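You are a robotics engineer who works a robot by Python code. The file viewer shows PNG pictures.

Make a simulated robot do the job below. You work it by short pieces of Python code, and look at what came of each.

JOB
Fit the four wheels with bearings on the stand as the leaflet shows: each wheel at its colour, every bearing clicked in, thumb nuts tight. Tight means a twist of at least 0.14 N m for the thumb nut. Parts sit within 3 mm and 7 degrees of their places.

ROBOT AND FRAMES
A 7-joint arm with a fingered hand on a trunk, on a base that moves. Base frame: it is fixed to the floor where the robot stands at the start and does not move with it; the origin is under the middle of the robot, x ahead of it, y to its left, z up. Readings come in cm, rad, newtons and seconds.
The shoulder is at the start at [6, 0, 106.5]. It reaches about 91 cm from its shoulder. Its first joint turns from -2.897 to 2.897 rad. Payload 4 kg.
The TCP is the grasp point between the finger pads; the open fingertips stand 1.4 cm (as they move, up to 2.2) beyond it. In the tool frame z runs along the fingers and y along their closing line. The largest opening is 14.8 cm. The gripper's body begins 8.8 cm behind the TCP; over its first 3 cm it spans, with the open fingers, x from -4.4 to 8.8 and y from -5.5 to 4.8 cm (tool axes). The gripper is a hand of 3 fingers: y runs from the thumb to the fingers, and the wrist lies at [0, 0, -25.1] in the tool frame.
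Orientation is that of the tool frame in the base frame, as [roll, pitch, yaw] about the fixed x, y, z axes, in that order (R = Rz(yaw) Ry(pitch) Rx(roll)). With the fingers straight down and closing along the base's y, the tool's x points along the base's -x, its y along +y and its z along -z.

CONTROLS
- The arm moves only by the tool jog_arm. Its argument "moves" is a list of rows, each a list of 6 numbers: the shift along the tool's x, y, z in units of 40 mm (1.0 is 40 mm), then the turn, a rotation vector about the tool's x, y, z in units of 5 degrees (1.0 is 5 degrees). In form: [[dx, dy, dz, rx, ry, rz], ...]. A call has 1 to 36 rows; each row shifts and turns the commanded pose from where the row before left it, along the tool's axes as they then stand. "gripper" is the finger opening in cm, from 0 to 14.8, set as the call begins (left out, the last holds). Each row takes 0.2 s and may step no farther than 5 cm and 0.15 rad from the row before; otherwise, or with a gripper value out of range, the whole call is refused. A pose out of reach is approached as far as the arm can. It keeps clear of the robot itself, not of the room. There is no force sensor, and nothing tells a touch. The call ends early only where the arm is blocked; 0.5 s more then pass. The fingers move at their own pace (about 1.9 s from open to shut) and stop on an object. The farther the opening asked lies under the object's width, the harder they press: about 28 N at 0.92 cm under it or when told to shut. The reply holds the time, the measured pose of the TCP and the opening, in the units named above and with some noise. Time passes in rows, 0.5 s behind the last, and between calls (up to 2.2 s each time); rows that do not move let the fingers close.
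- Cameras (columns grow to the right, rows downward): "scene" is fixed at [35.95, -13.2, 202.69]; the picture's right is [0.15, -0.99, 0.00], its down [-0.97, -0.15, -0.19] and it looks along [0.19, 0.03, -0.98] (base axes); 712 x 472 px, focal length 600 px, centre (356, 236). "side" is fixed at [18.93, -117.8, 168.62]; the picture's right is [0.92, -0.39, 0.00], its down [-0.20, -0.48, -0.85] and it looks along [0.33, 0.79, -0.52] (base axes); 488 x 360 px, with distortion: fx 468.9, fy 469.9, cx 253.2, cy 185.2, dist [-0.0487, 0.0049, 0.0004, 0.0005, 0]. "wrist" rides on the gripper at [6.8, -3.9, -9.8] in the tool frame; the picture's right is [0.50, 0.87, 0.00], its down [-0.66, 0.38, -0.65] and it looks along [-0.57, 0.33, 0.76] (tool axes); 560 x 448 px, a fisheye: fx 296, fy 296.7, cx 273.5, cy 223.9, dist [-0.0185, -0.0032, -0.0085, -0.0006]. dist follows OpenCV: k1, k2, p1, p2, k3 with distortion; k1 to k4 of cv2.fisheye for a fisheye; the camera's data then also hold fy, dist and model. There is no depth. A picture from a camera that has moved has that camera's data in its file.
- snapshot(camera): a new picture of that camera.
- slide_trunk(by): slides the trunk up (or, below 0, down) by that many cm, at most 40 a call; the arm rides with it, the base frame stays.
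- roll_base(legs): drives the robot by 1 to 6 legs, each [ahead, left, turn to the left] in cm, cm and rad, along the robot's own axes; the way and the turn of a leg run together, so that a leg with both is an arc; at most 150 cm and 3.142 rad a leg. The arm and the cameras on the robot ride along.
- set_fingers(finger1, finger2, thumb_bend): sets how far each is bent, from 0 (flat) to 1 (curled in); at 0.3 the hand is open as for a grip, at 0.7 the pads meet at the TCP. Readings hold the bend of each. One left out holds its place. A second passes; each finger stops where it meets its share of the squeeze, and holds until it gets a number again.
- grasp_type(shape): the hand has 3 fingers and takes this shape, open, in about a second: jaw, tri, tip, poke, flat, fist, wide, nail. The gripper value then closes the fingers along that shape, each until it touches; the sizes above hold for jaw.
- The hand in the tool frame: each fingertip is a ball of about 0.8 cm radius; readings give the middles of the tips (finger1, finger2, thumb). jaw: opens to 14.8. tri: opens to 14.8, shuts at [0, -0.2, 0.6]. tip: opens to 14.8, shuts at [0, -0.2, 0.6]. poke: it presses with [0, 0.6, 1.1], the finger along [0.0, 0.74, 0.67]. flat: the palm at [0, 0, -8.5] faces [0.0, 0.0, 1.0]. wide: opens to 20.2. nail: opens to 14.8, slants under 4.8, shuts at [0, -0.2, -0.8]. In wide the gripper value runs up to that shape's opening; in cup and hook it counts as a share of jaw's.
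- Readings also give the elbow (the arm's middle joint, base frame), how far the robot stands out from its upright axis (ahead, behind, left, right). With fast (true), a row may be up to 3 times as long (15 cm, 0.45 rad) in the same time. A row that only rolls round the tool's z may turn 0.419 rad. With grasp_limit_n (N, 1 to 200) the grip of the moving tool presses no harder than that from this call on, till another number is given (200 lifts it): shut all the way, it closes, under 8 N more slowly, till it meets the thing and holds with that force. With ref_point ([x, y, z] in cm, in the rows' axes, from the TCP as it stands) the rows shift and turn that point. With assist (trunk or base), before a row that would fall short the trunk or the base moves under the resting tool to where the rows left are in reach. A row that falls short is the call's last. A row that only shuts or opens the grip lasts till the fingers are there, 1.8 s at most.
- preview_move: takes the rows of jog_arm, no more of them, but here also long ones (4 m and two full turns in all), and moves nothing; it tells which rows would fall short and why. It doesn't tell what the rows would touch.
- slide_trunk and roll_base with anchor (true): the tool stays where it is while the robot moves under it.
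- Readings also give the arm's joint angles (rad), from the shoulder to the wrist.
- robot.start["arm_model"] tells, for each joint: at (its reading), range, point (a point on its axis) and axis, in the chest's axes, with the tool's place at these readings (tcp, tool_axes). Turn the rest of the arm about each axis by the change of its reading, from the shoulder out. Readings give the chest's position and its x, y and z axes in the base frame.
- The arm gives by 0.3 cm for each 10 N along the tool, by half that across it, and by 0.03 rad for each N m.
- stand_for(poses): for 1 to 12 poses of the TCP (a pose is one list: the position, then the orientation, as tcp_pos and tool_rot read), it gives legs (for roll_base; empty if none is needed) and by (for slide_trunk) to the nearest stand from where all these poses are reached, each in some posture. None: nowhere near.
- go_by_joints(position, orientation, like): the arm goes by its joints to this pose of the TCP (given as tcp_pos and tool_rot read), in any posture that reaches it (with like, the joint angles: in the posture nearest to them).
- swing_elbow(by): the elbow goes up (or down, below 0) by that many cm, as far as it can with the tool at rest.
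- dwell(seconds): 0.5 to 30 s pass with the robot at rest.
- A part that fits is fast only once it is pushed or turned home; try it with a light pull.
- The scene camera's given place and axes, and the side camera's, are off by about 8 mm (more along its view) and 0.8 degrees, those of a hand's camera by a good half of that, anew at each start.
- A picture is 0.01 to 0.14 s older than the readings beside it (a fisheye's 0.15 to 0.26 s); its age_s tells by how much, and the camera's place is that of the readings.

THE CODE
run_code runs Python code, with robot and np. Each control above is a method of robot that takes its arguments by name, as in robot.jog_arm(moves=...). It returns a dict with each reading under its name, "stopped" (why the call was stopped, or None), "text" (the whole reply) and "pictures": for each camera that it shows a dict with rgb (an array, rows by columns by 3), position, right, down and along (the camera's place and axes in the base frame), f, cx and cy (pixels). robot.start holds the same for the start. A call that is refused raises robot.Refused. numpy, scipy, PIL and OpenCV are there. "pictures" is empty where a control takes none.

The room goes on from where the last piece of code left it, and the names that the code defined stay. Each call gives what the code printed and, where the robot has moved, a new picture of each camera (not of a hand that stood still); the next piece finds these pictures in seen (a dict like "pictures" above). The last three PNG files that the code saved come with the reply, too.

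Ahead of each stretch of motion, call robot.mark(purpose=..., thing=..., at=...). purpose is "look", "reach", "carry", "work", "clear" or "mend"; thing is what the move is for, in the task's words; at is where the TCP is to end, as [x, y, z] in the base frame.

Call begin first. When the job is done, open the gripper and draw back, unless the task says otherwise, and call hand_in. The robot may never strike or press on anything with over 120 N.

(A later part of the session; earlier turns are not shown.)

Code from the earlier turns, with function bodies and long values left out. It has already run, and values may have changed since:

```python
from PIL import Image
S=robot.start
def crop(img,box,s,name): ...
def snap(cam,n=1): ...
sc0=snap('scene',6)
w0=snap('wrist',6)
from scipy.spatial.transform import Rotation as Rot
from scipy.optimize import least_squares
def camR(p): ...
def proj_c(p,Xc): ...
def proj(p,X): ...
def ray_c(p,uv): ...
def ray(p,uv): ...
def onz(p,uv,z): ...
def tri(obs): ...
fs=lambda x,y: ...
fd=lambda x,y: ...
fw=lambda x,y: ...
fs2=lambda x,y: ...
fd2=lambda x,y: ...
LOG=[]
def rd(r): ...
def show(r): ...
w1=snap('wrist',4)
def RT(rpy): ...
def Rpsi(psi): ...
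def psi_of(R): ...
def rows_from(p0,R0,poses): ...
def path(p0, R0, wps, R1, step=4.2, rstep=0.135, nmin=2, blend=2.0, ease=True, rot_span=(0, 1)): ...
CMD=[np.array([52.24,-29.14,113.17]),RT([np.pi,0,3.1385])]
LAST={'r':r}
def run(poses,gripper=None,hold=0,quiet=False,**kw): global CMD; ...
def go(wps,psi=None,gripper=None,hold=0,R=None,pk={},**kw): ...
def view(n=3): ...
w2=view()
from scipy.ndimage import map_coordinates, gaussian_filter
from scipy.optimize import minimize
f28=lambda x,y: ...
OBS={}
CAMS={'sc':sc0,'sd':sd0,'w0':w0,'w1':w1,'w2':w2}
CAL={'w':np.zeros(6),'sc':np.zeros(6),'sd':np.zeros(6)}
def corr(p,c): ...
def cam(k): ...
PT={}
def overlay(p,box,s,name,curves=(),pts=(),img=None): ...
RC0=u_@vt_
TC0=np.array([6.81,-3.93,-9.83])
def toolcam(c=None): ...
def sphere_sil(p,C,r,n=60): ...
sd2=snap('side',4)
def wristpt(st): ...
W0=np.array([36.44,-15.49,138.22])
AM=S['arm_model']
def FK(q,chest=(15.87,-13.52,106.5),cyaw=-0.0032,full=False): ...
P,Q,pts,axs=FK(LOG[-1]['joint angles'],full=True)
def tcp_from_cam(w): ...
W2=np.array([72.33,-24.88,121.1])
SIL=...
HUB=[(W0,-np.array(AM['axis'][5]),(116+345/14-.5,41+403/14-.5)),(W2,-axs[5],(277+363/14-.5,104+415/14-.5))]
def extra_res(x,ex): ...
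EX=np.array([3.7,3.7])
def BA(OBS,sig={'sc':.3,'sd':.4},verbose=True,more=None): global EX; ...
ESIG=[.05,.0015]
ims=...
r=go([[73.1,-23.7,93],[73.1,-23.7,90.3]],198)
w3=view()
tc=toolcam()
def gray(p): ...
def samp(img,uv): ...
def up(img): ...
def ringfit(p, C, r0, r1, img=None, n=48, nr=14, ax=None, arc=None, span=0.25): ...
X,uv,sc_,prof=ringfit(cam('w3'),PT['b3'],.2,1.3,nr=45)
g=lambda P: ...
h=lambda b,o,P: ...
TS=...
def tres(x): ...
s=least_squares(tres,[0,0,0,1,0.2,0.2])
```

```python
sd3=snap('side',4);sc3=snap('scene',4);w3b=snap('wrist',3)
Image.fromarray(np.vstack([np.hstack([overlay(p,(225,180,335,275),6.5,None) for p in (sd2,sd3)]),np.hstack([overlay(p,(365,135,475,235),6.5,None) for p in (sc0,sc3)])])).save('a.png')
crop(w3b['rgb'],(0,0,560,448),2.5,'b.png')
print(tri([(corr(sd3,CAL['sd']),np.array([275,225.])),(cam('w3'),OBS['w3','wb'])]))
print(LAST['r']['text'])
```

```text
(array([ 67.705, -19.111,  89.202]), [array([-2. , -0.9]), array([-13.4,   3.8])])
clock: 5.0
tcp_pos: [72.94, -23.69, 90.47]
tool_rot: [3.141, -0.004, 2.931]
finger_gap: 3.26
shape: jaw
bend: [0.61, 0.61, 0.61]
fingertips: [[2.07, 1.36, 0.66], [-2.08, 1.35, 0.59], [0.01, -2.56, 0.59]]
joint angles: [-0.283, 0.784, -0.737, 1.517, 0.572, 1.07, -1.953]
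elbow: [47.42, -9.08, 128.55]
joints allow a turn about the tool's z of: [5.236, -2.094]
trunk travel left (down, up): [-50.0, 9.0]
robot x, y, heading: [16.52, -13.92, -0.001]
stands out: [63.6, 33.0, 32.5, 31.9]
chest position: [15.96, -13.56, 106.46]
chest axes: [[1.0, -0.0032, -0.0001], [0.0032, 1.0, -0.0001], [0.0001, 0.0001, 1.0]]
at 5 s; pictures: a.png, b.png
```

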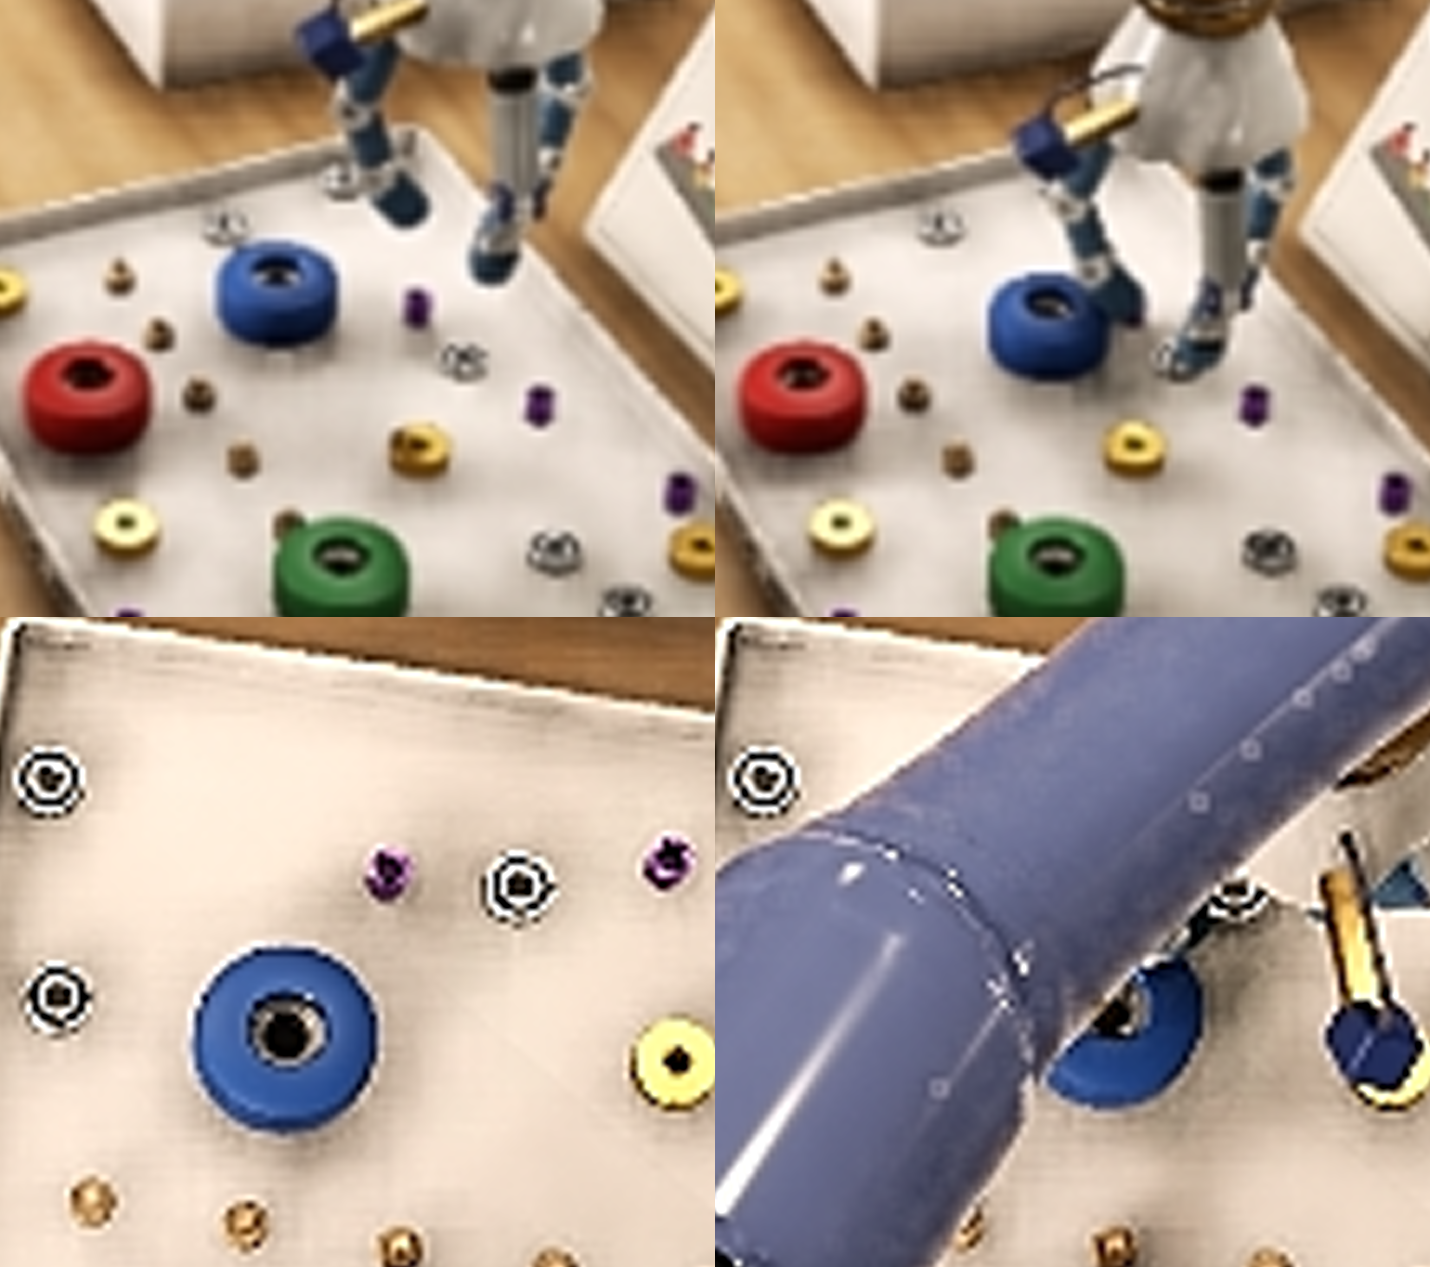

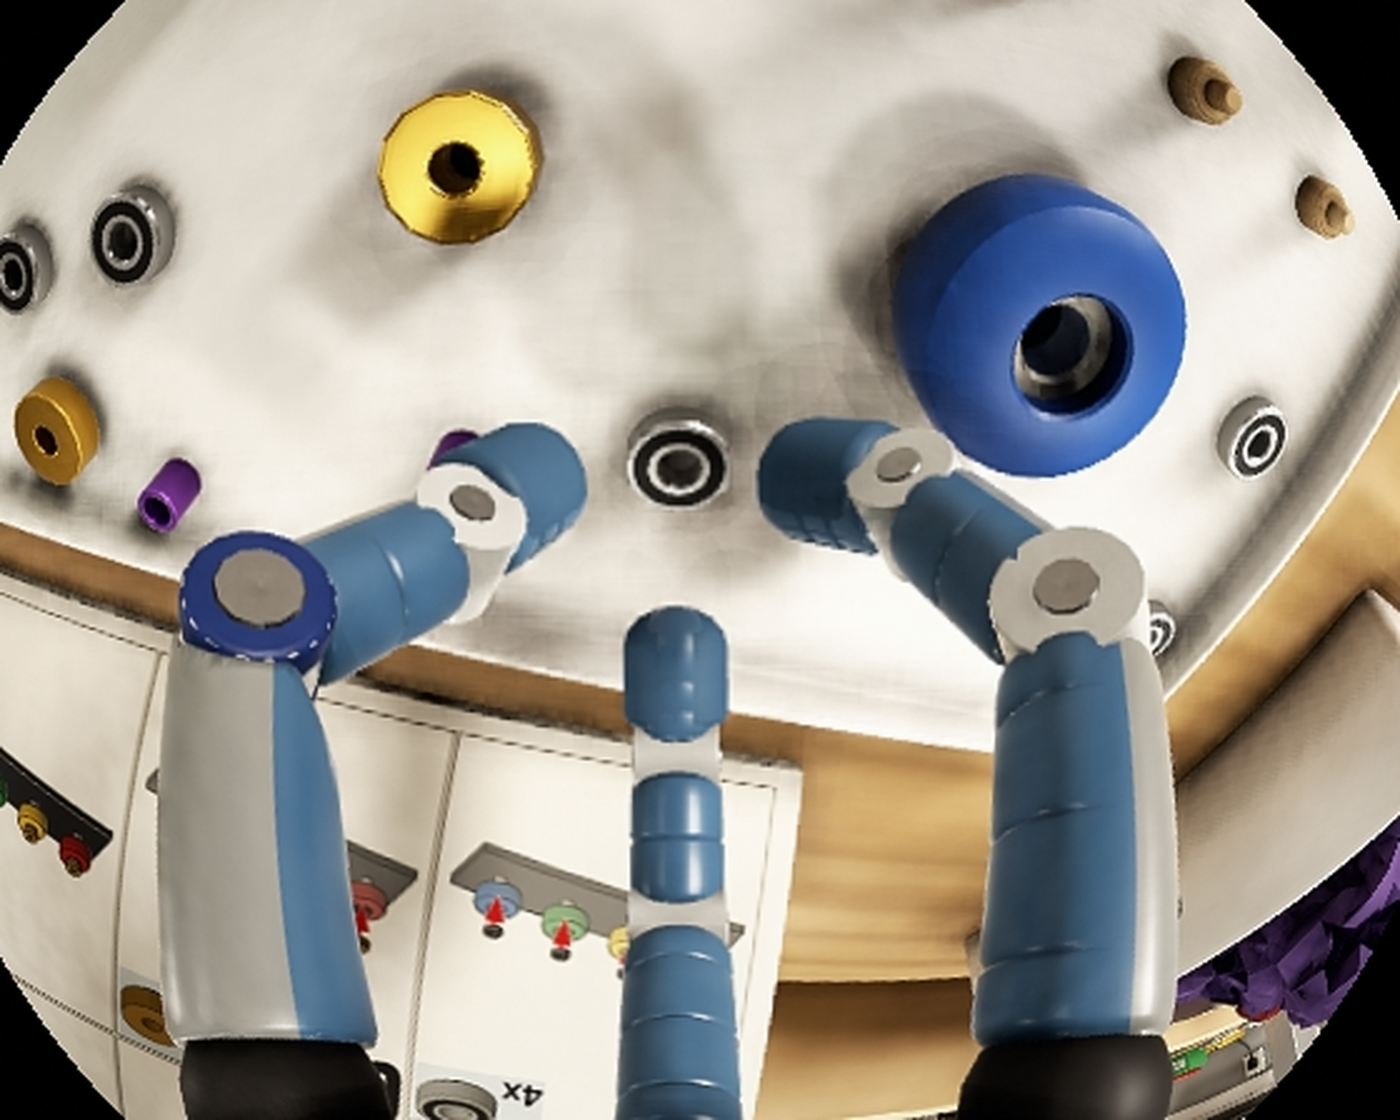

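```python
OBS.pop(('w3','wb'),None)
s=BA(OBS,verbose=False);print(CAL['w'])
def tres(x,rho):
    c=CAL['w'].copy();c[:2]=x[:2];c[2]=0.08;q=toolcam(c);out=[]
    for e,R,uv in TS:
        C=np.r_[e*(R+(x[2] if R<5 else x[3])),1.4-rho];d=ray(q,uv)
        out.append(np.linalg.norm(np.cross(d,C-q['position']),axis=1)-rho)
    return np.concatenate(out)
for rho in(.9,1.0,1.1):
    s=least_squares(tres,[0,0,0.2,0.2],args=(rho,));print(rho,s.x,'rms',s.fun.std().round(3))
c=CAL['w'].copy();c[:2]=[.08,-.5];tc=toolcam(c)
def onplane(p,uv,n,d0):
    d=ray(p,uv);o=p['position'];return o+d*((d0-o@n)/(d@n))[:,None]
e1=np.array([.866,.5,0]);n1=np.array([.5,-.866,0])
for nm,uv,off in[('dip',f28(1007,519),.85),('pip',f28(1194,655),1.0),('base',f28(1165,1160),1.0)]:
    X=onplane(tc,uv,n1,off)[0];print('f1',nm,X@e1,X[2])
for nm,uv,off in[('dip',f28(530,563),.85),('pip',f28(290,656),1.0)]:
    X=onplane(tc,uv,np.array([1.,0,0]),off)[0];print('th',nm,-X[1],X[2])
for nm,uv,off in[('dip',f28(1291,427),.85),('pip',f28(1353,645),1.0)]:
    X=onplane(tc,uv,n1,off)[0];print('f1 open',nm,X@e1,X[2])
print('wheel now',onz(cam('w3'),f28(1201,396),89.3),onz(corr(sd3,CAL['sd']),[(225+(1048-715)/6.5-.5,180+303/6.5-.5)],89.3))
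```

```text
[-0.039 -0.741  0.149 -0.     0.009  0.006]
0.9 [ 0.088 -0.498  0.163  0.346] rms 0.069
1.0 [ 0.092 -0.542  0.257  0.337] rms 0.045
1.1 [ 0.095 -0.59   0.349  0.333] rms 0.054
f1 dip 4.072904017497706 -1.1683090217109164
f1 pip 5.241276268931244 -4.41235134439821
f1 base 3.747494653126918 -8.568132497740937
th dip 3.540276165053011 -1.661586705864468
th pip 5.456155526144858 -4.471500742567069
f1 open dip 7.804590634654017 -1.7779013278813691
f1 open pip 6.63756271889984 -5.082005884188938
wheel now [[ 67.283 -18.719  89.3  ]] [[ 67.966 -20.423  89.3  ]]
at 5 s; pictures: none, as the robot has not moved
```

```python
more=lambda x,P:np.array([(x[0]-.09)/.03,(x[1]+.55)/.08])
s=BA(OBS,verbose=False,more=more);print(CAL['w'],PT['b4'])
b=PT['b4']
robot.mark(purpose='reach',thing='first lower bearing',at=[b[0],b[1],88.1])
r=go([[73.1,-23.7,93.5],[b[0]+.1,b[1],93.5],[b[0]+.1,b[1],90.2]],180,pk=dict(blend=3))
print(r['fingertips'],r['bend'])
w4=view(); CAMS['w4']=w4
print(tcp_from_cam(w4)[0],FK(r['joint angles'])[0])
tc=toolcam()
overlay(w4,(0,0,560,448),2.8,'a.png',pts=[(proj(cam('w4'),PT[k])[0],(0,255,0)) for k in PT])
```

```text
[ 0.084 -0.631  0.245  0.     0.008  0.007] [ 70.533 -36.304  87.185]
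t 6.6 stop None tcp [70.51, -36.46, 90.2] err [-0.123 -0.156  0.   ] rerr [-0.004  0.005 -0.002] gap 3.26 psi 180 q7 -1.901
[[2.07, 1.36, 0.66], [-2.08, 1.35, 0.59], [0.01, -2.56, 0.59]] [0.61, 0.61, 0.61]
[ 70.557 -36.442  90.152] [ 70.5   -36.389  90.31 ]
at 7 s; pictures: scene, wrist, side, a.png
```

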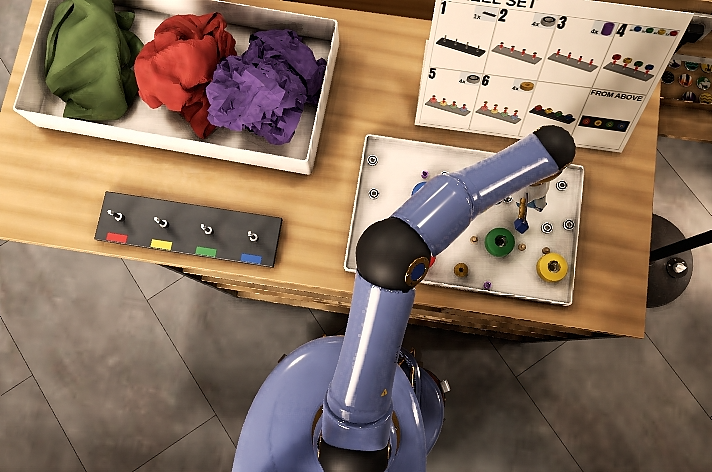

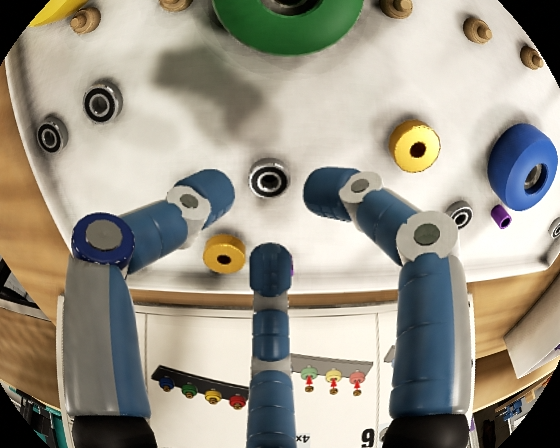

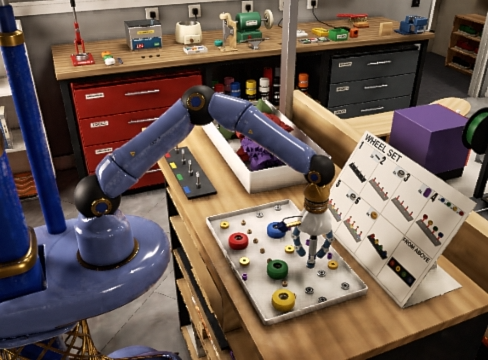

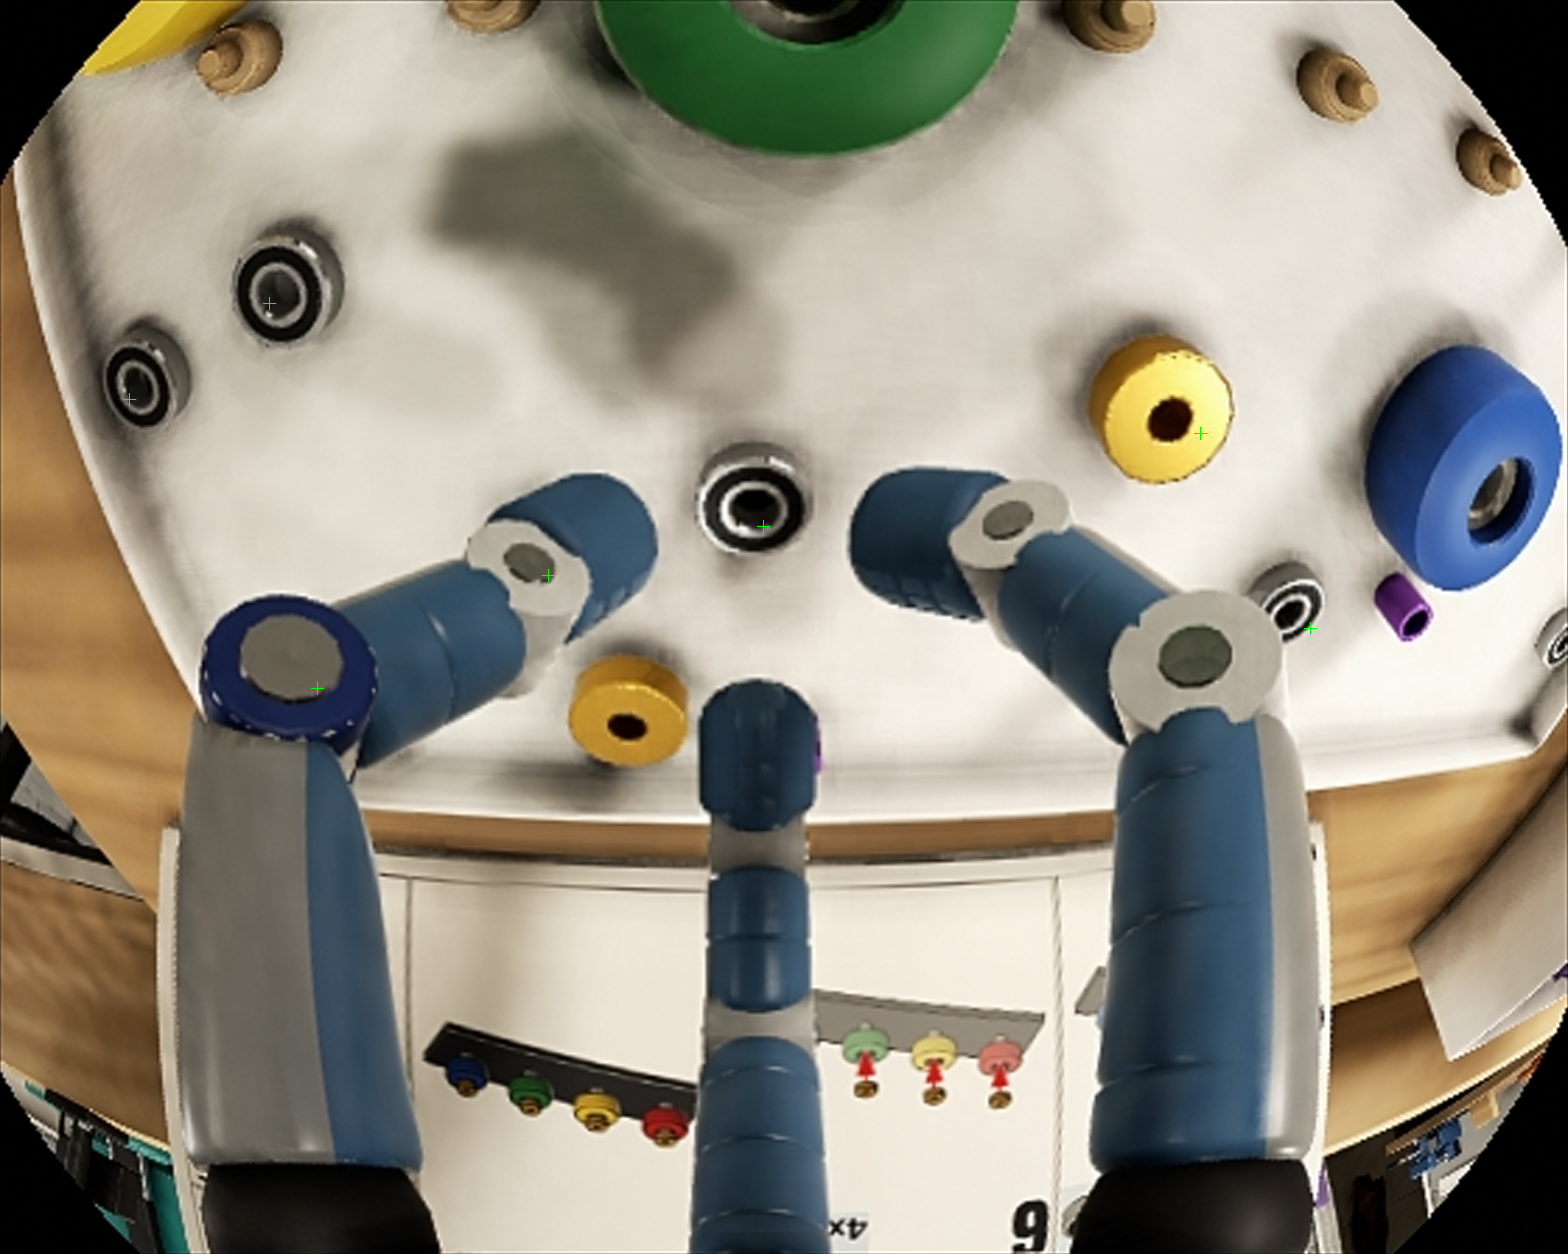

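```python
def dwell(t=.5):
    r=robot.dwell(seconds=t); d=rd(r); d['cmd']=(CMD[0].copy(),CMD[1].copy()); LOG.append(d); LAST['r']=r; return r
print(w4['age_s'])
r=dwell();show(r)
w4=view(); CAMS['w4']=w4;print(w4['age_s'])
print(tcp_from_cam(w4)[0],FK(r['joint angles'])[0])
overlay(w4,(0,0,560,448),2.8,'a.png',pts=[(proj(cam('w4'),PT[k])[0],(0,255,0)) for k in PT])
```

```text
0.253
stopped None t 7.1 tcp [70.5, -36.45, 90.24] rot [-3.138, 0.0, 2.619] gap 3.26 bend [0.61, 0.61, 0.61]
   tips [[2.07, 1.36, 0.66], [-2.08, 1.35, 0.59], [0.01, -2.56, 0.59]] q [-0.056, 0.85, -0.798, 1.44, 0.635, 1.121, -1.901] chest [15.95, -13.55, 106.45]
0.229
[ 70.547 -36.426  90.189] [ 70.484 -36.33   90.355]
at 7 s; pictures: scene, wrist, side, a.png
```

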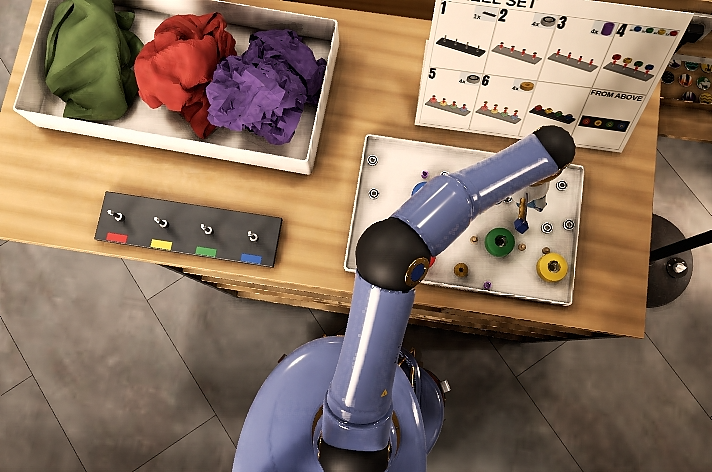

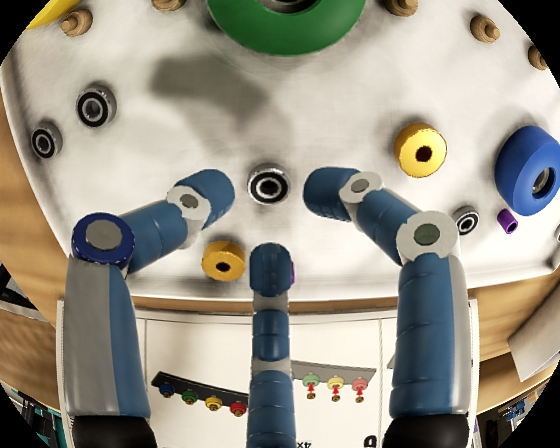

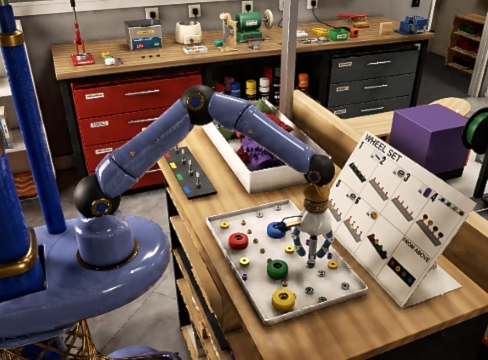

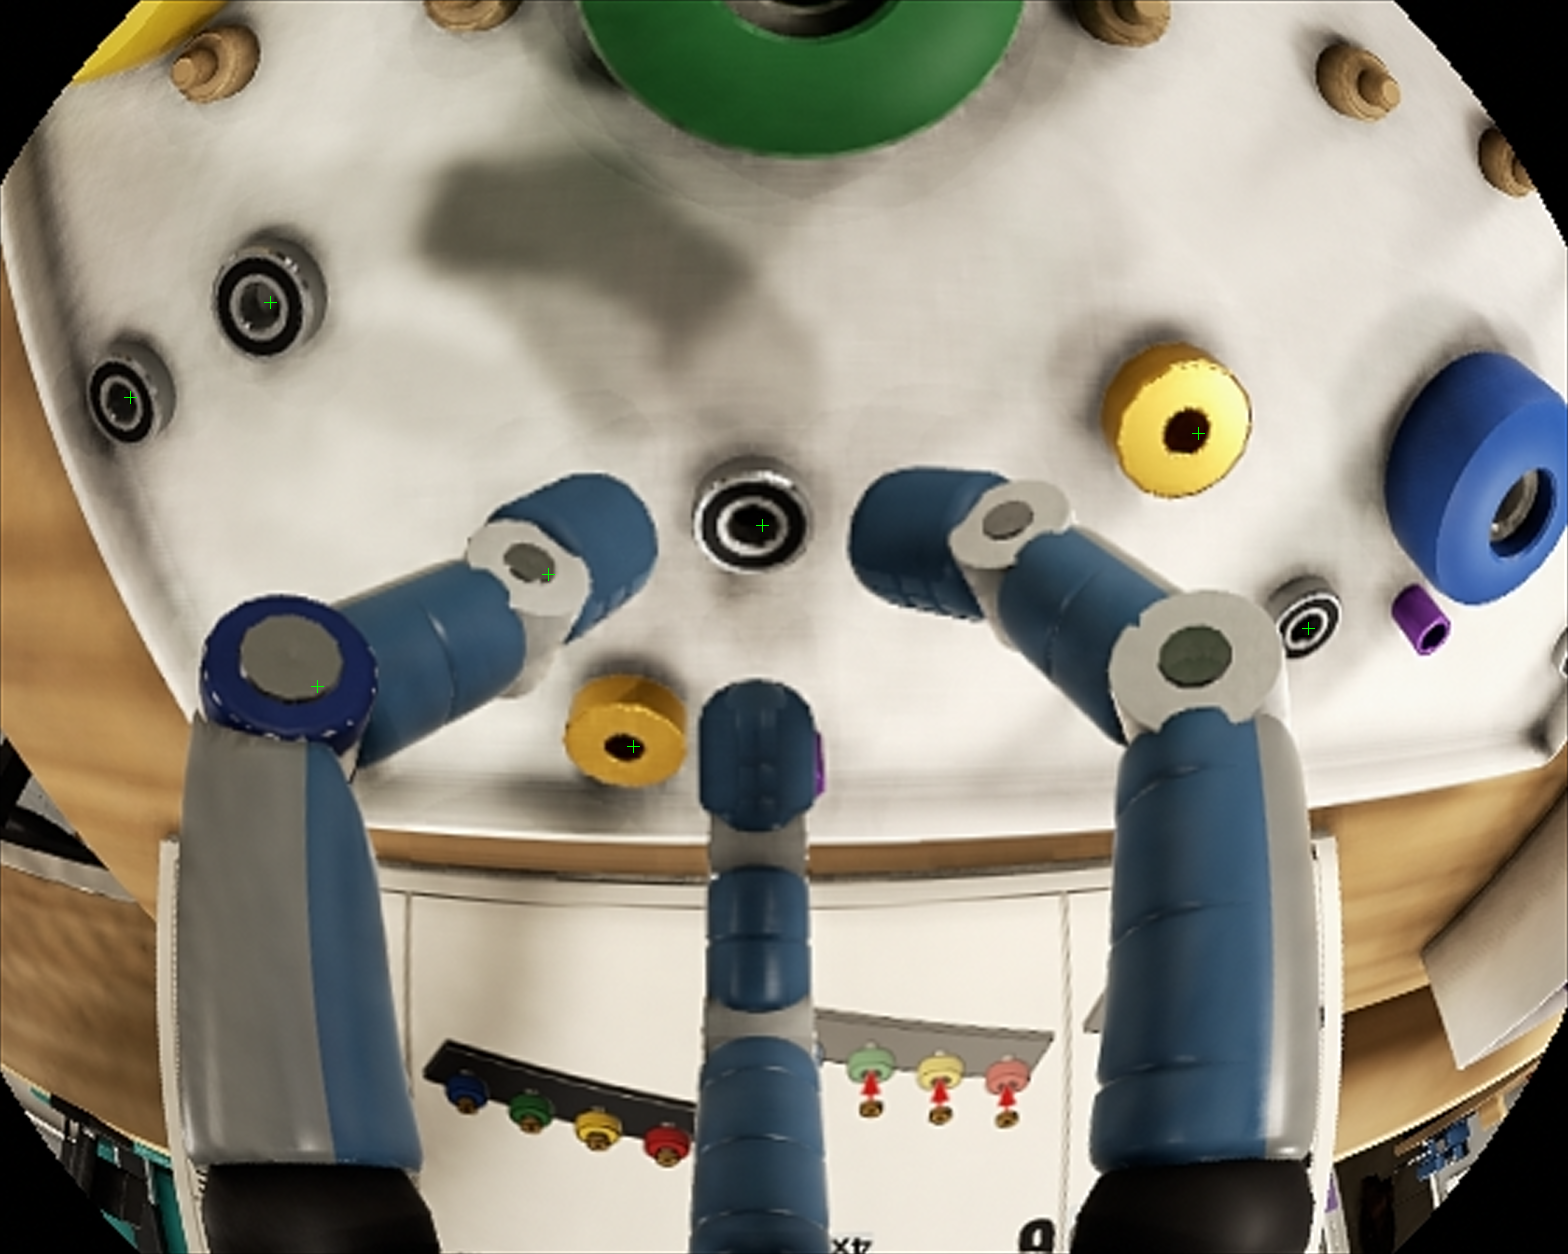

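```python
def pose_est(w):
    st=w['st'];p1,R1=np.array(st['tcp_pos']),RT(st['tool_rot']);p2,R2=tcp_from_cam(w)
    if st['clock']>0: p3,R3=FK(st['joint angles'],chest=(15.9,-13.53,106.49 if abs(st['chest position'][2]-106.49)<.2 else st['chest position'][2]))
    else: p3,R3=FK(st['joint angles'],chest=(0,0,106.49),cyaw=0)
    return .4*p1+.4*p2+.2*p3,Rot.from_matrix([R1,R2,R3]).mean().as_matrix()
def wcam(w):
    P,R=pose_est(w);q=dict(w);q['position']=P+R@TC0;q['right'],q['down'],q['along']=(R@RC0).T;q['P'],q['R']=P,R;return q
for k,w in dict(w0=w0,w1=w1,w2=w2,w3=w3,w4=w4).items(): CAMS[k]=wcam(w)
LOOSE={'w2':6,'w3':6,'w1':1.5}
def BA(OBS,sig={'sc':.3,'sd':.4},verbose=True,more=None,pts=True):
    global EX
    names=sorted({n for c,n in OBS})
    for n in names:
        if n not in PT: PT[n]=tri([(cam(c),OBS[c,m]) for c,m in OBS if m==n])[0]
    wk=sorted({c for c,n in OBS if c[0]=='w'});N=len(names);lo=np.array([LOOSE.get(c,1) for c in wk])[:,None]
    x0=np.r_[CAL['w'],CAL['sc'],CAL['sd'],np.concatenate([PT[n] for n in names]),np.zeros(6*len(wk)),EX]
    by={c:[n for d,n in OBS if d==c] for c in {c for c,n in OBS}}
    def res(x,ret=False):
        P=dict(zip(names,x[18:18+3*N].reshape(-1,3)));E=x[18+3*N:-2].reshape(-1,6)
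        out=[x[:3]/.4,x[3:6]/.008,x[6:9]/.9,x[9:12]/.014,x[12:15]/.9,x[15:18]/.014,(E[:,:3]/ESIG[0]/lo).ravel(),(E[:,3:]/ESIG[1]/lo).ravel(),extra_res(x,x[-2:])*.6];D={}
        for c,ns in by.items():
            cc=x[:6]+E[wk.index(c)] if c[0]=='w' else (x[6:12] if c=='sc' else x[12:18])
            e=proj(corr(CAMS[c],cc),[P[n] for n in ns])-np.array([OBS[c,n] for n in ns]);D[c]=(ns,e)
            out.append(e.ravel()/sig.get(c,.35))
        for g in 'bnwstk':
            z=np.array([P[n][2] for n in names if n[0]==g])
            if len(z)>1: out.append((z-z.mean())/.02)
        if more: out.append(more(x,P))
        return (P,D,E) if ret else np.concatenate(out)
    s=least_squares(res,x0,loss='soft_l1',f_scale=2,x_scale='jac')
    P,D,E=res(s.x,True);PT.update(P);CAL['w'],CAL['sc'],CAL['sd']=s.x[:6],s.x[6:12],s.x[12:18];EX=s.x[-2:]
    for c,e in zip(wk,E): CAMS[c]['E']=e
    C=np.linalg.pinv(s.jac.T@s.jac);sdv=np.sqrt(np.diag(C))
    if verbose:
        for k,i in(('w',0),('sc',6),('sd',12)):print(k,CAL[k].round(4).tolist(),'+-',sdv[i:i+6].round(4).tolist())
        for c,(ns,e) in sorted(D.items()):print(c,'rms %.2f'%np.sqrt((e**2).mean()),[(n,x.round(1).tolist()) for n,x in zip(ns,e) if np.abs(x).max()>.8], E[wk.index(c)].round(3).tolist() if c in wk else '')
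        if pts:
            for i,n in enumerate(names):print(n,PT[n],sdv[18+3*i:21+3*i].round(2))
    return s
def camE(k): return corr(CAMS[k],CAL['w']+CAMS[k].get('E',0))
for k,u in dict(n3=(1186,431),n4=(623,747),b3=(1307,627),b4=(751,525),b7=(258,306),b8=(120,401)).items():
    OBS['w4',k]=np.array(f28(*u))
    if k[0]=='b':
        X,uv,sc_,prof=ringfit(cam('w4'),onz(cam('w4'),OBS['w4',k],PT[k][2])[0],.45,1.05);print(k,uv-OBS['w4',k],sc_);OBS['w4',k]=uv
for c in('w0','w1'):
    for (d,n) in list(OBS):
        if d==c and n[0]=='b': OBS[d,n]=OBS[d,n]+[-.2,.8]
s=BA(OBS,more=more)
def circ(C,r,n=72,ax=None):
    t=np.linspace(0,2*np.pi,n);e1,e2=(np.array([1.,0,0]),np.array([0,1.,0])) if ax is None else ax
    return np.array(C)+r*(np.outer(np.cos(t),e1)+np.outer(np.sin(t),e2))
p=camE('w4');G=(0,255,0);RD=(255,0,0)
def cyl(p,C,r,h,col=G): return [(proj(p,circ(C,r)),col),(proj(p,circ(np.array(C)-[0,0,h],r)),RD)]
ims=[]
for k,r_,h in(('b4',1.1,.7),('b7',1.1,.7),('n3',1.4,1.0),('n4',1.4,1.0)):
    u=proj(p,PT[k])[0].astype(int);ims.append(overlay(p,(u[0]-35,u[1]-38,u[0]+35,u[1]+32),10,None,curves=cyl(p,PT[k],r_,h)+[(proj(p,circ(PT[k],.4)),G)]))
Image.fromarray(np.vstack([np.hstack(ims[:2]),np.hstack(ims[2:])])).save('a.png')
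```

```text
b3 [0.045 0.737] 0.6431629061698914
b4 [0.713 0.803] 0.8473663330078125
b7 [0.16  0.629] 0.8433077931404114
b8 [0.271 0.792] 0.7992123961448669
w [0.0852, -0.5467, 0.1874, 0.0039, 0.0051, 0.0079] +- [0.0295, 0.0669, 0.1651, 0.0023, 0.002, 0.0023]
sc [-0.5107, -0.243, 0.1963, -0.0008, -0.0084, -0.0027] +- [0.2363, 0.2862, 0.2298, 0.003, 0.0024, 0.0026]
sd [0.0551, 0.0808, 0.0561, 0.0054, 0.0052, -0.0087] +- [0.4304, 0.3651, 0.2289, 0.0031, 0.0038, 0.0019]
sc rms 0.17 [] 
sd rms 0.19 [] 
w0 rms 0.20 [] [0.017, -0.002, -0.005, -0.0, 0.0, 0.0]
w1 rms 0.23 [] [-0.053, 0.022, 0.039, 0.001, -0.0, -0.001]
w2 rms 0.16 [] [-0.166, 0.014, -0.139, 0.003, 0.005, -0.006]
w3 rms 0.21 [] [-0.259, -0.11, -0.138, -0.0, 0.006, 0.0]
w4 rms 0.10 [] [0.005, -0.011, -0.001, 0.0, -0.0, 0.0]
b1 [74.061 -9.118 87.436] [0.16 0.1  0.16]
b2 [ 67.268 -10.432  87.435] [0.14 0.09 0.16]
b3 [ 72.862 -23.858  87.434] [0.13 0.08 0.15]
b4 [ 70.427 -36.505  87.433] [0.12 0.07 0.15]
b5 [ 71.471 -40.571  87.43 ] [0.12 0.08 0.16]
b6 [ 74.565 -46.93   87.433] [0.13 0.09 0.16]
b7 [ 65.558 -44.854  87.435] [0.12 0.07 0.15]
b8 [ 66.822 -48.999  87.434] [0.12 0.09 0.15]
n1 [ 55.385 -11.886  88.02 ] [0.13 0.09 0.15]
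n2 [ 54.633 -29.175  88.02 ] [0.11 0.07 0.15]
n3 [ 67.927 -29.154  88.011] [0.12 0.07 0.15]
n4 [ 75.537 -39.337  88.019] [0.13 0.07 0.16]
wb [ 66.717 -17.345  89.349] [0.13 0.08 0.15]
wg [ 61.007 -35.848  89.352] [0.12 0.07 0.15]
wr [ 56.16  -21.169  89.35 ] [0.12 0.07 0.15]
wy [ 57.729 -46.344  89.358] [0.11 0.08 0.15]
at 7 s; pictures: a.png
```

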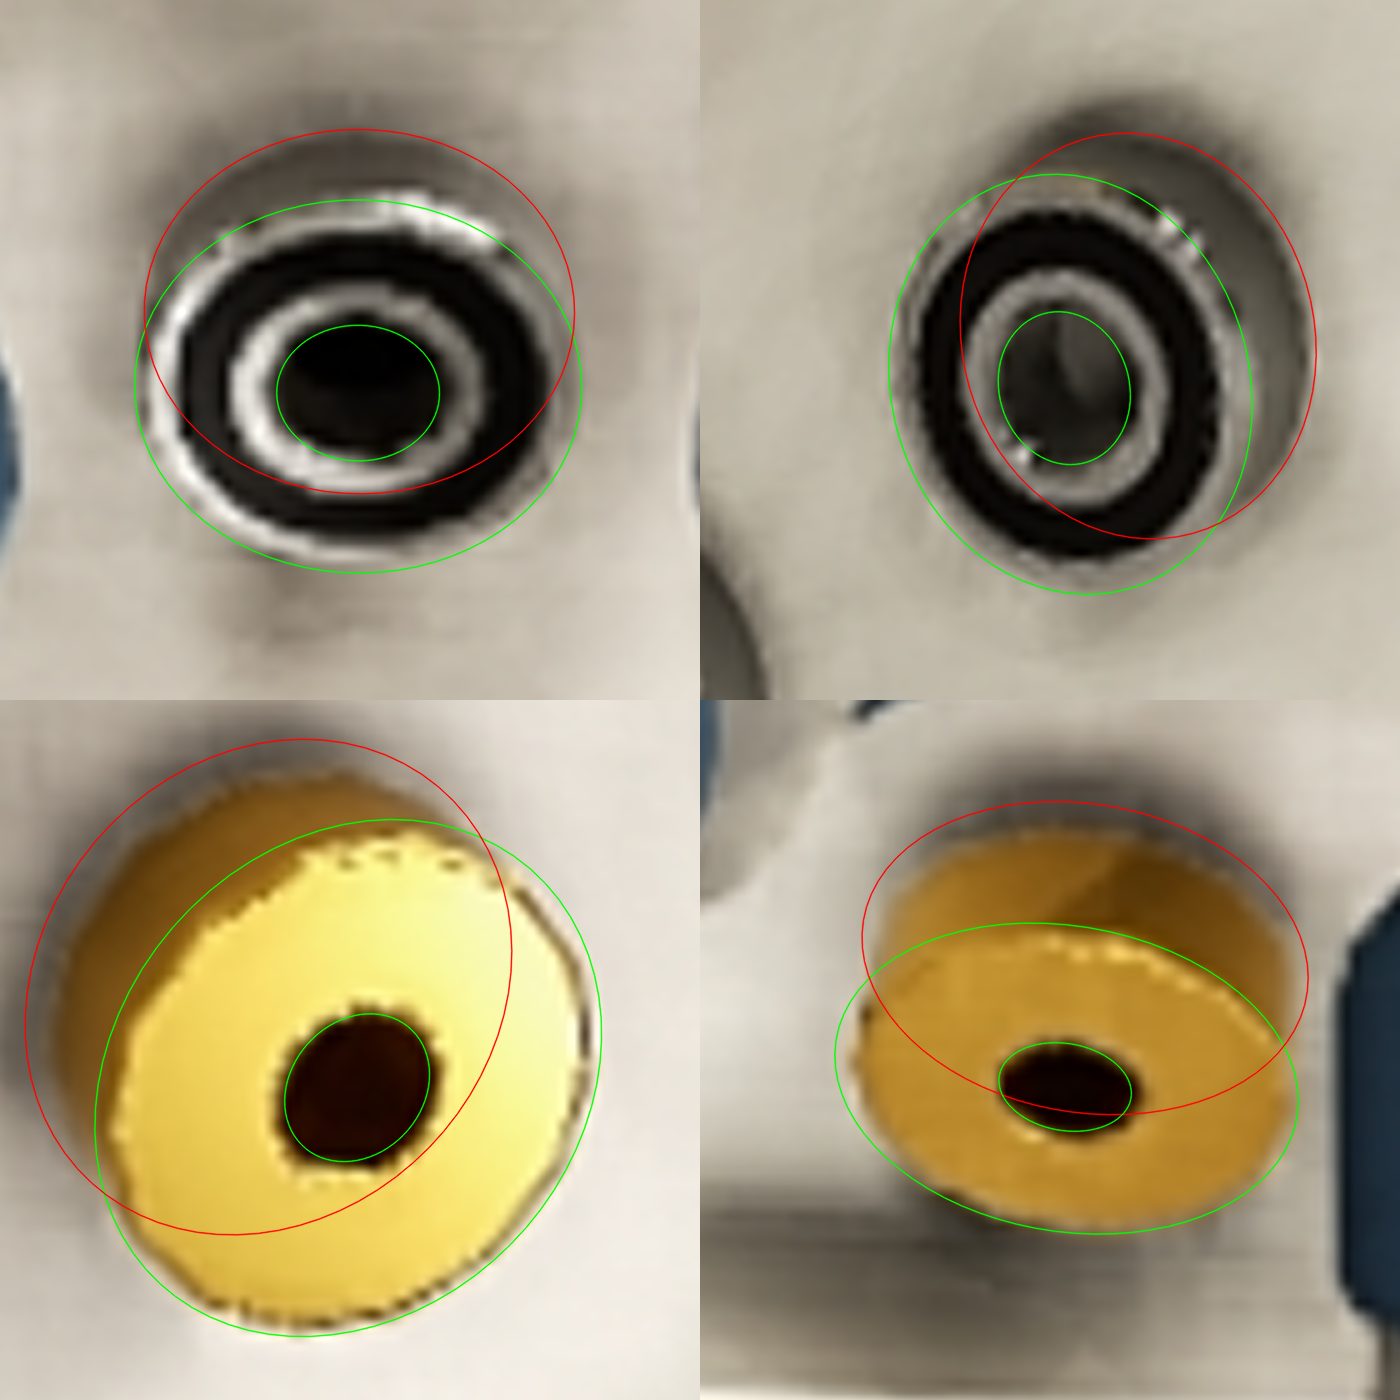

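```python
NV=[5]
def look(n=3):
    w=view(n);k='w%d'%NV[0];NV[0]+=1;CAMS[k]=wcam(w);LAST['k']=k;return k,cam(k)
robot.mark(purpose='reach',thing='first lower bearing',at=[70.45,-36.5,88.1])
d=PT['b4']-CAMS['w4']['P'];print(d,CMD[0]-CAMS['w4']['P'])
tgt=CMD[0]+[d[0],d[1],0];tgt[2]=87.95
r=run([(CMD[0]+(tgt-CMD[0])*u,CMD[1]) for u in(.45,.8,1)],hold=1)
print(r['fingertips'])
k,p=look();print(p['P'])
for n in('b4','b7','b8'):
    X,uv,sc_,prof=ringfit(p,PT[n],.45,1.05);print(n,X-PT[n],uv-proj(p,PT[n])[0],sc_)
overlay(p,(0,0,560,448),2.8,'a.png',pts=[(proj(p,PT[k])[0],(0,255,0)) for k in PT])
```

```text
[-0.095 -0.087 -2.808] [ 0.112  0.115 -0.041]
t 8.0 stop None tcp [70.49, -36.44, 88.07] err [-0.049 -0.049  0.12 ] rerr [-0.003  0.002  0.001] gap 3.31 psi 180 q7 -1.913
[[2.08, 1.13, 0.55], [-2.13, 1.25, 0.65], [0.01, -2.56, 0.59]]
[ 70.457 -36.503  88.047]
b4 [-0.298  0.016  0.   ] [ 0.301 -5.416] 0.7859524488449097
b7 [-0.119  0.296  0.   ] [ 4.284 -3.603] 0.8266109824180603
b8 [ 0.193 -0.089  0.   ] [0.283 3.389] 0.2243955433368683
at 8 s; pictures: scene, wrist, side, a.png
```

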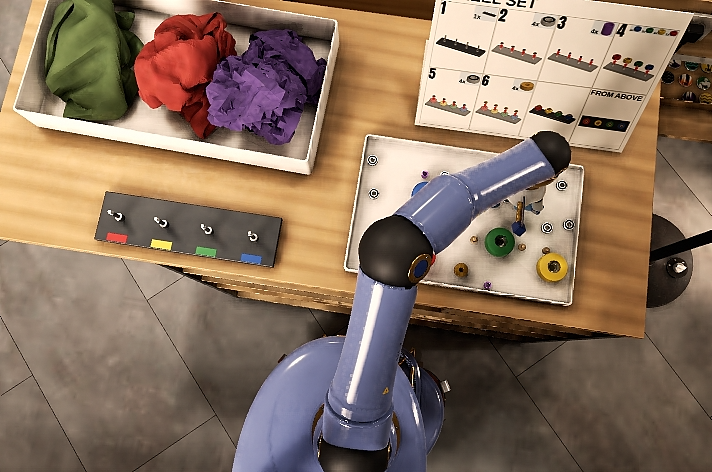

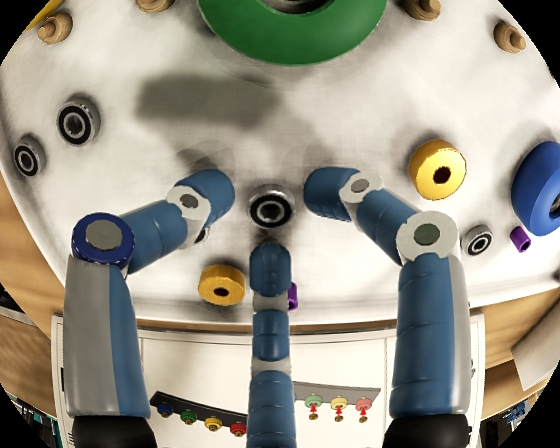

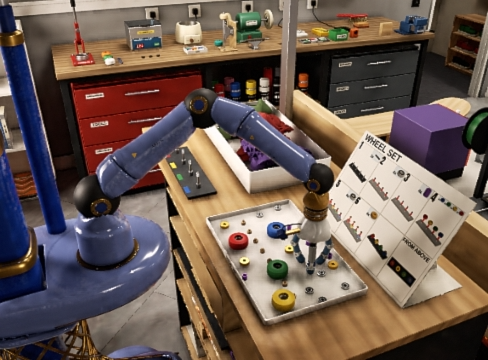

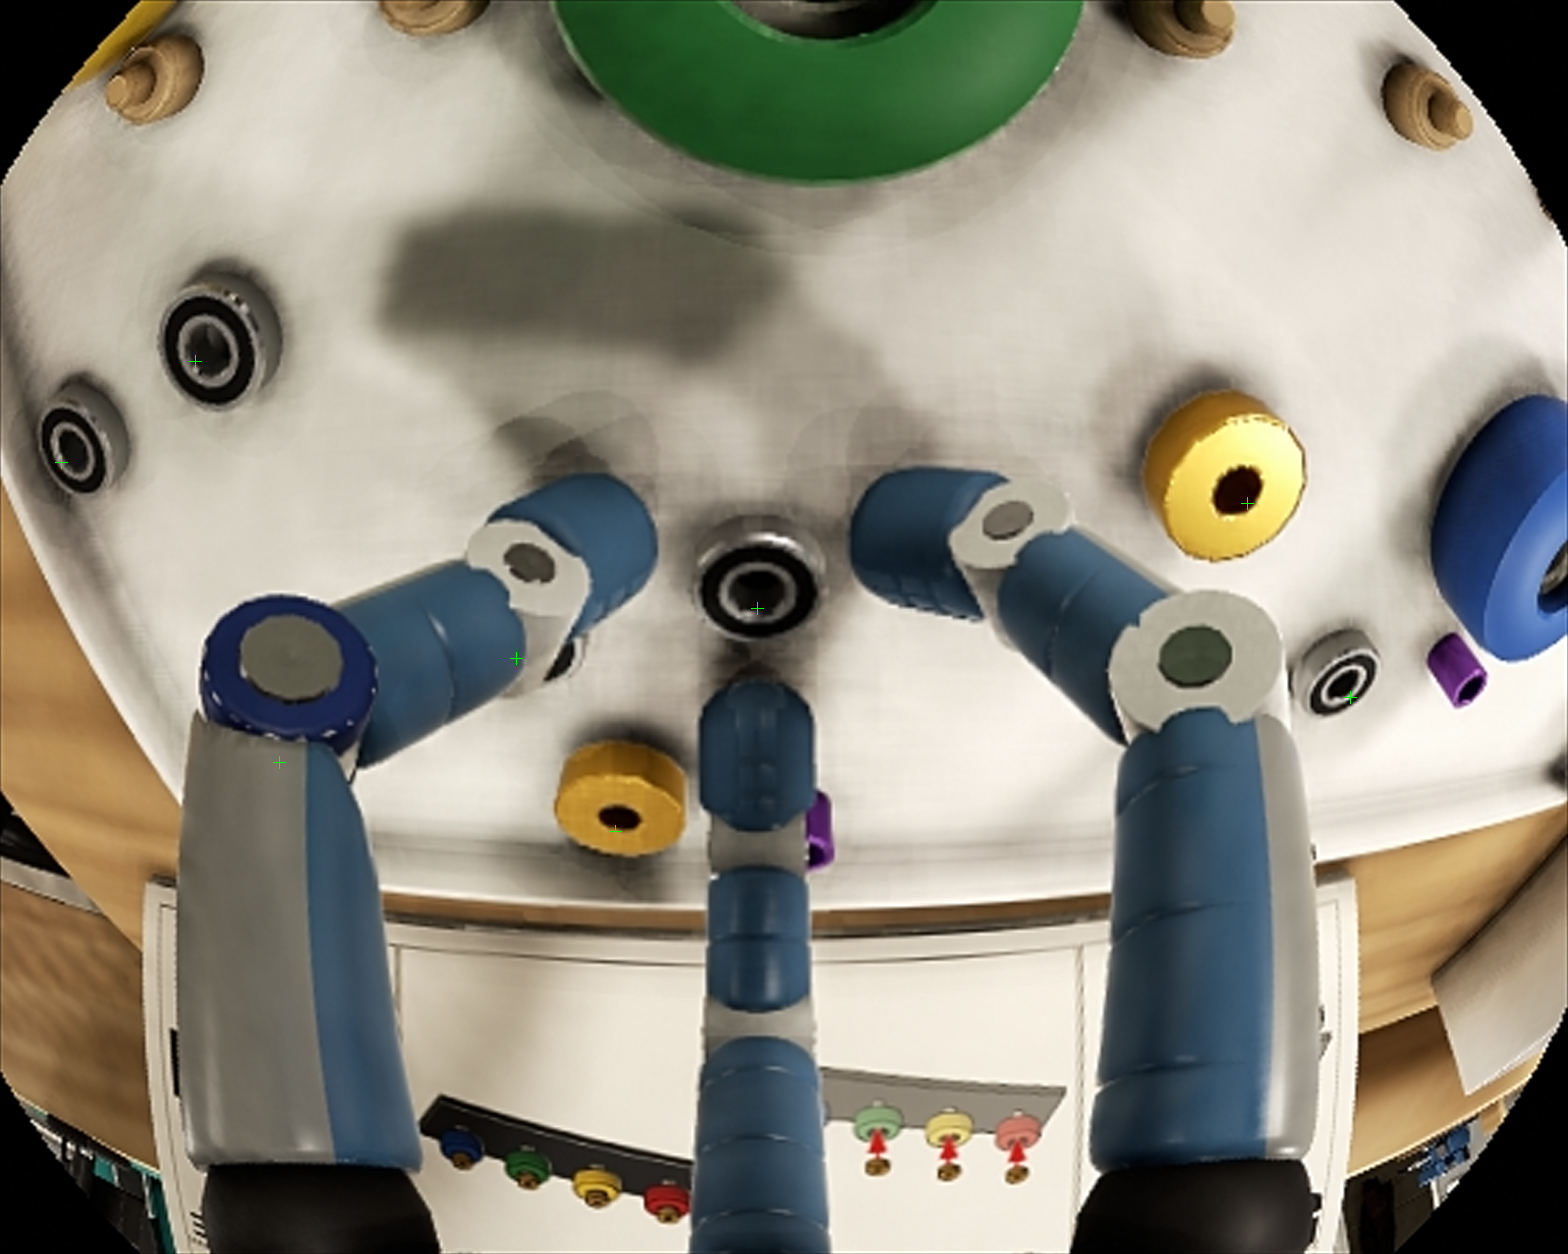

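```python
def resect(p,obs,sig=(.3,.004)):
    # obs: list of (X,uv); small change of the tool pose that fits the picture
    X=np.array([o[0] for o in obs]);U=np.array([o[1] for o in obs]);P=p['P']
    def f(x): 
        Y=(X-P-x[:3])@Rot.from_rotvec(x[3:]).as_matrix()+P
        return np.r_[(proj(p,Y)-U).ravel()/.25,x[:3]/sig[0],x[3:]/sig[1]]
    s=least_squares(f,np.zeros(6));return s.x,s.fun[:-6]*.25
r=dwell();show(r)
k,p=look();print(p['P'])
obs=[]
for n in('b4','b7','b8','b3'):
    X,uv,sc_,prof=ringfit(p,PT[n],.45,1.05,span=.4);print(n,X-PT[n],uv-proj(p,PT[n])[0],sc_);obs.append((PT[n],uv))
print(resect(p,obs))
overlay(p,(140,120,400,330),6,'a.png',pts=[(proj(p,PT[k])[0],(0,255,0)) for k in PT])
```

```text
stopped None t 8.5 tcp [70.48, -36.44, 88.07] rot [-3.138, 0.0, 2.619] gap 3.31 bend [0.61, 0.61, 0.61]
   tips [[2.08, 1.25, 0.63], [-2.13, 1.25, 0.65], [0.01, -2.56, 0.59]] q [-0.04, 0.878, -0.771, 1.456, 0.651, 1.075, -1.915] chest [15.93, -13.54, 106.45]
[ 70.453 -36.505  88.046]
b4 [-0.008  0.029  0.   ] [ 0.658 -0.155] 0.7832436561584473
b7 [0.018 0.019 0.   ] [0.423 0.317] 0.8411577343940735
b8 [0.018 0.018 0.   ] [0.311 0.267] 0.7995287179946899
b3 [-0.003  0.007  0.   ] [ 0.099 -0.046] 0.8438629508018494
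(array([-0.011, -0.026,  0.009,  0.001, -0.001, -0.   ]), array([-0.068,  0.212,  0.03 , -0.087,  0.023, -0.035,  0.031, -0.126]))
at 9 s; pictures: scene, wrist, side, a.png
```

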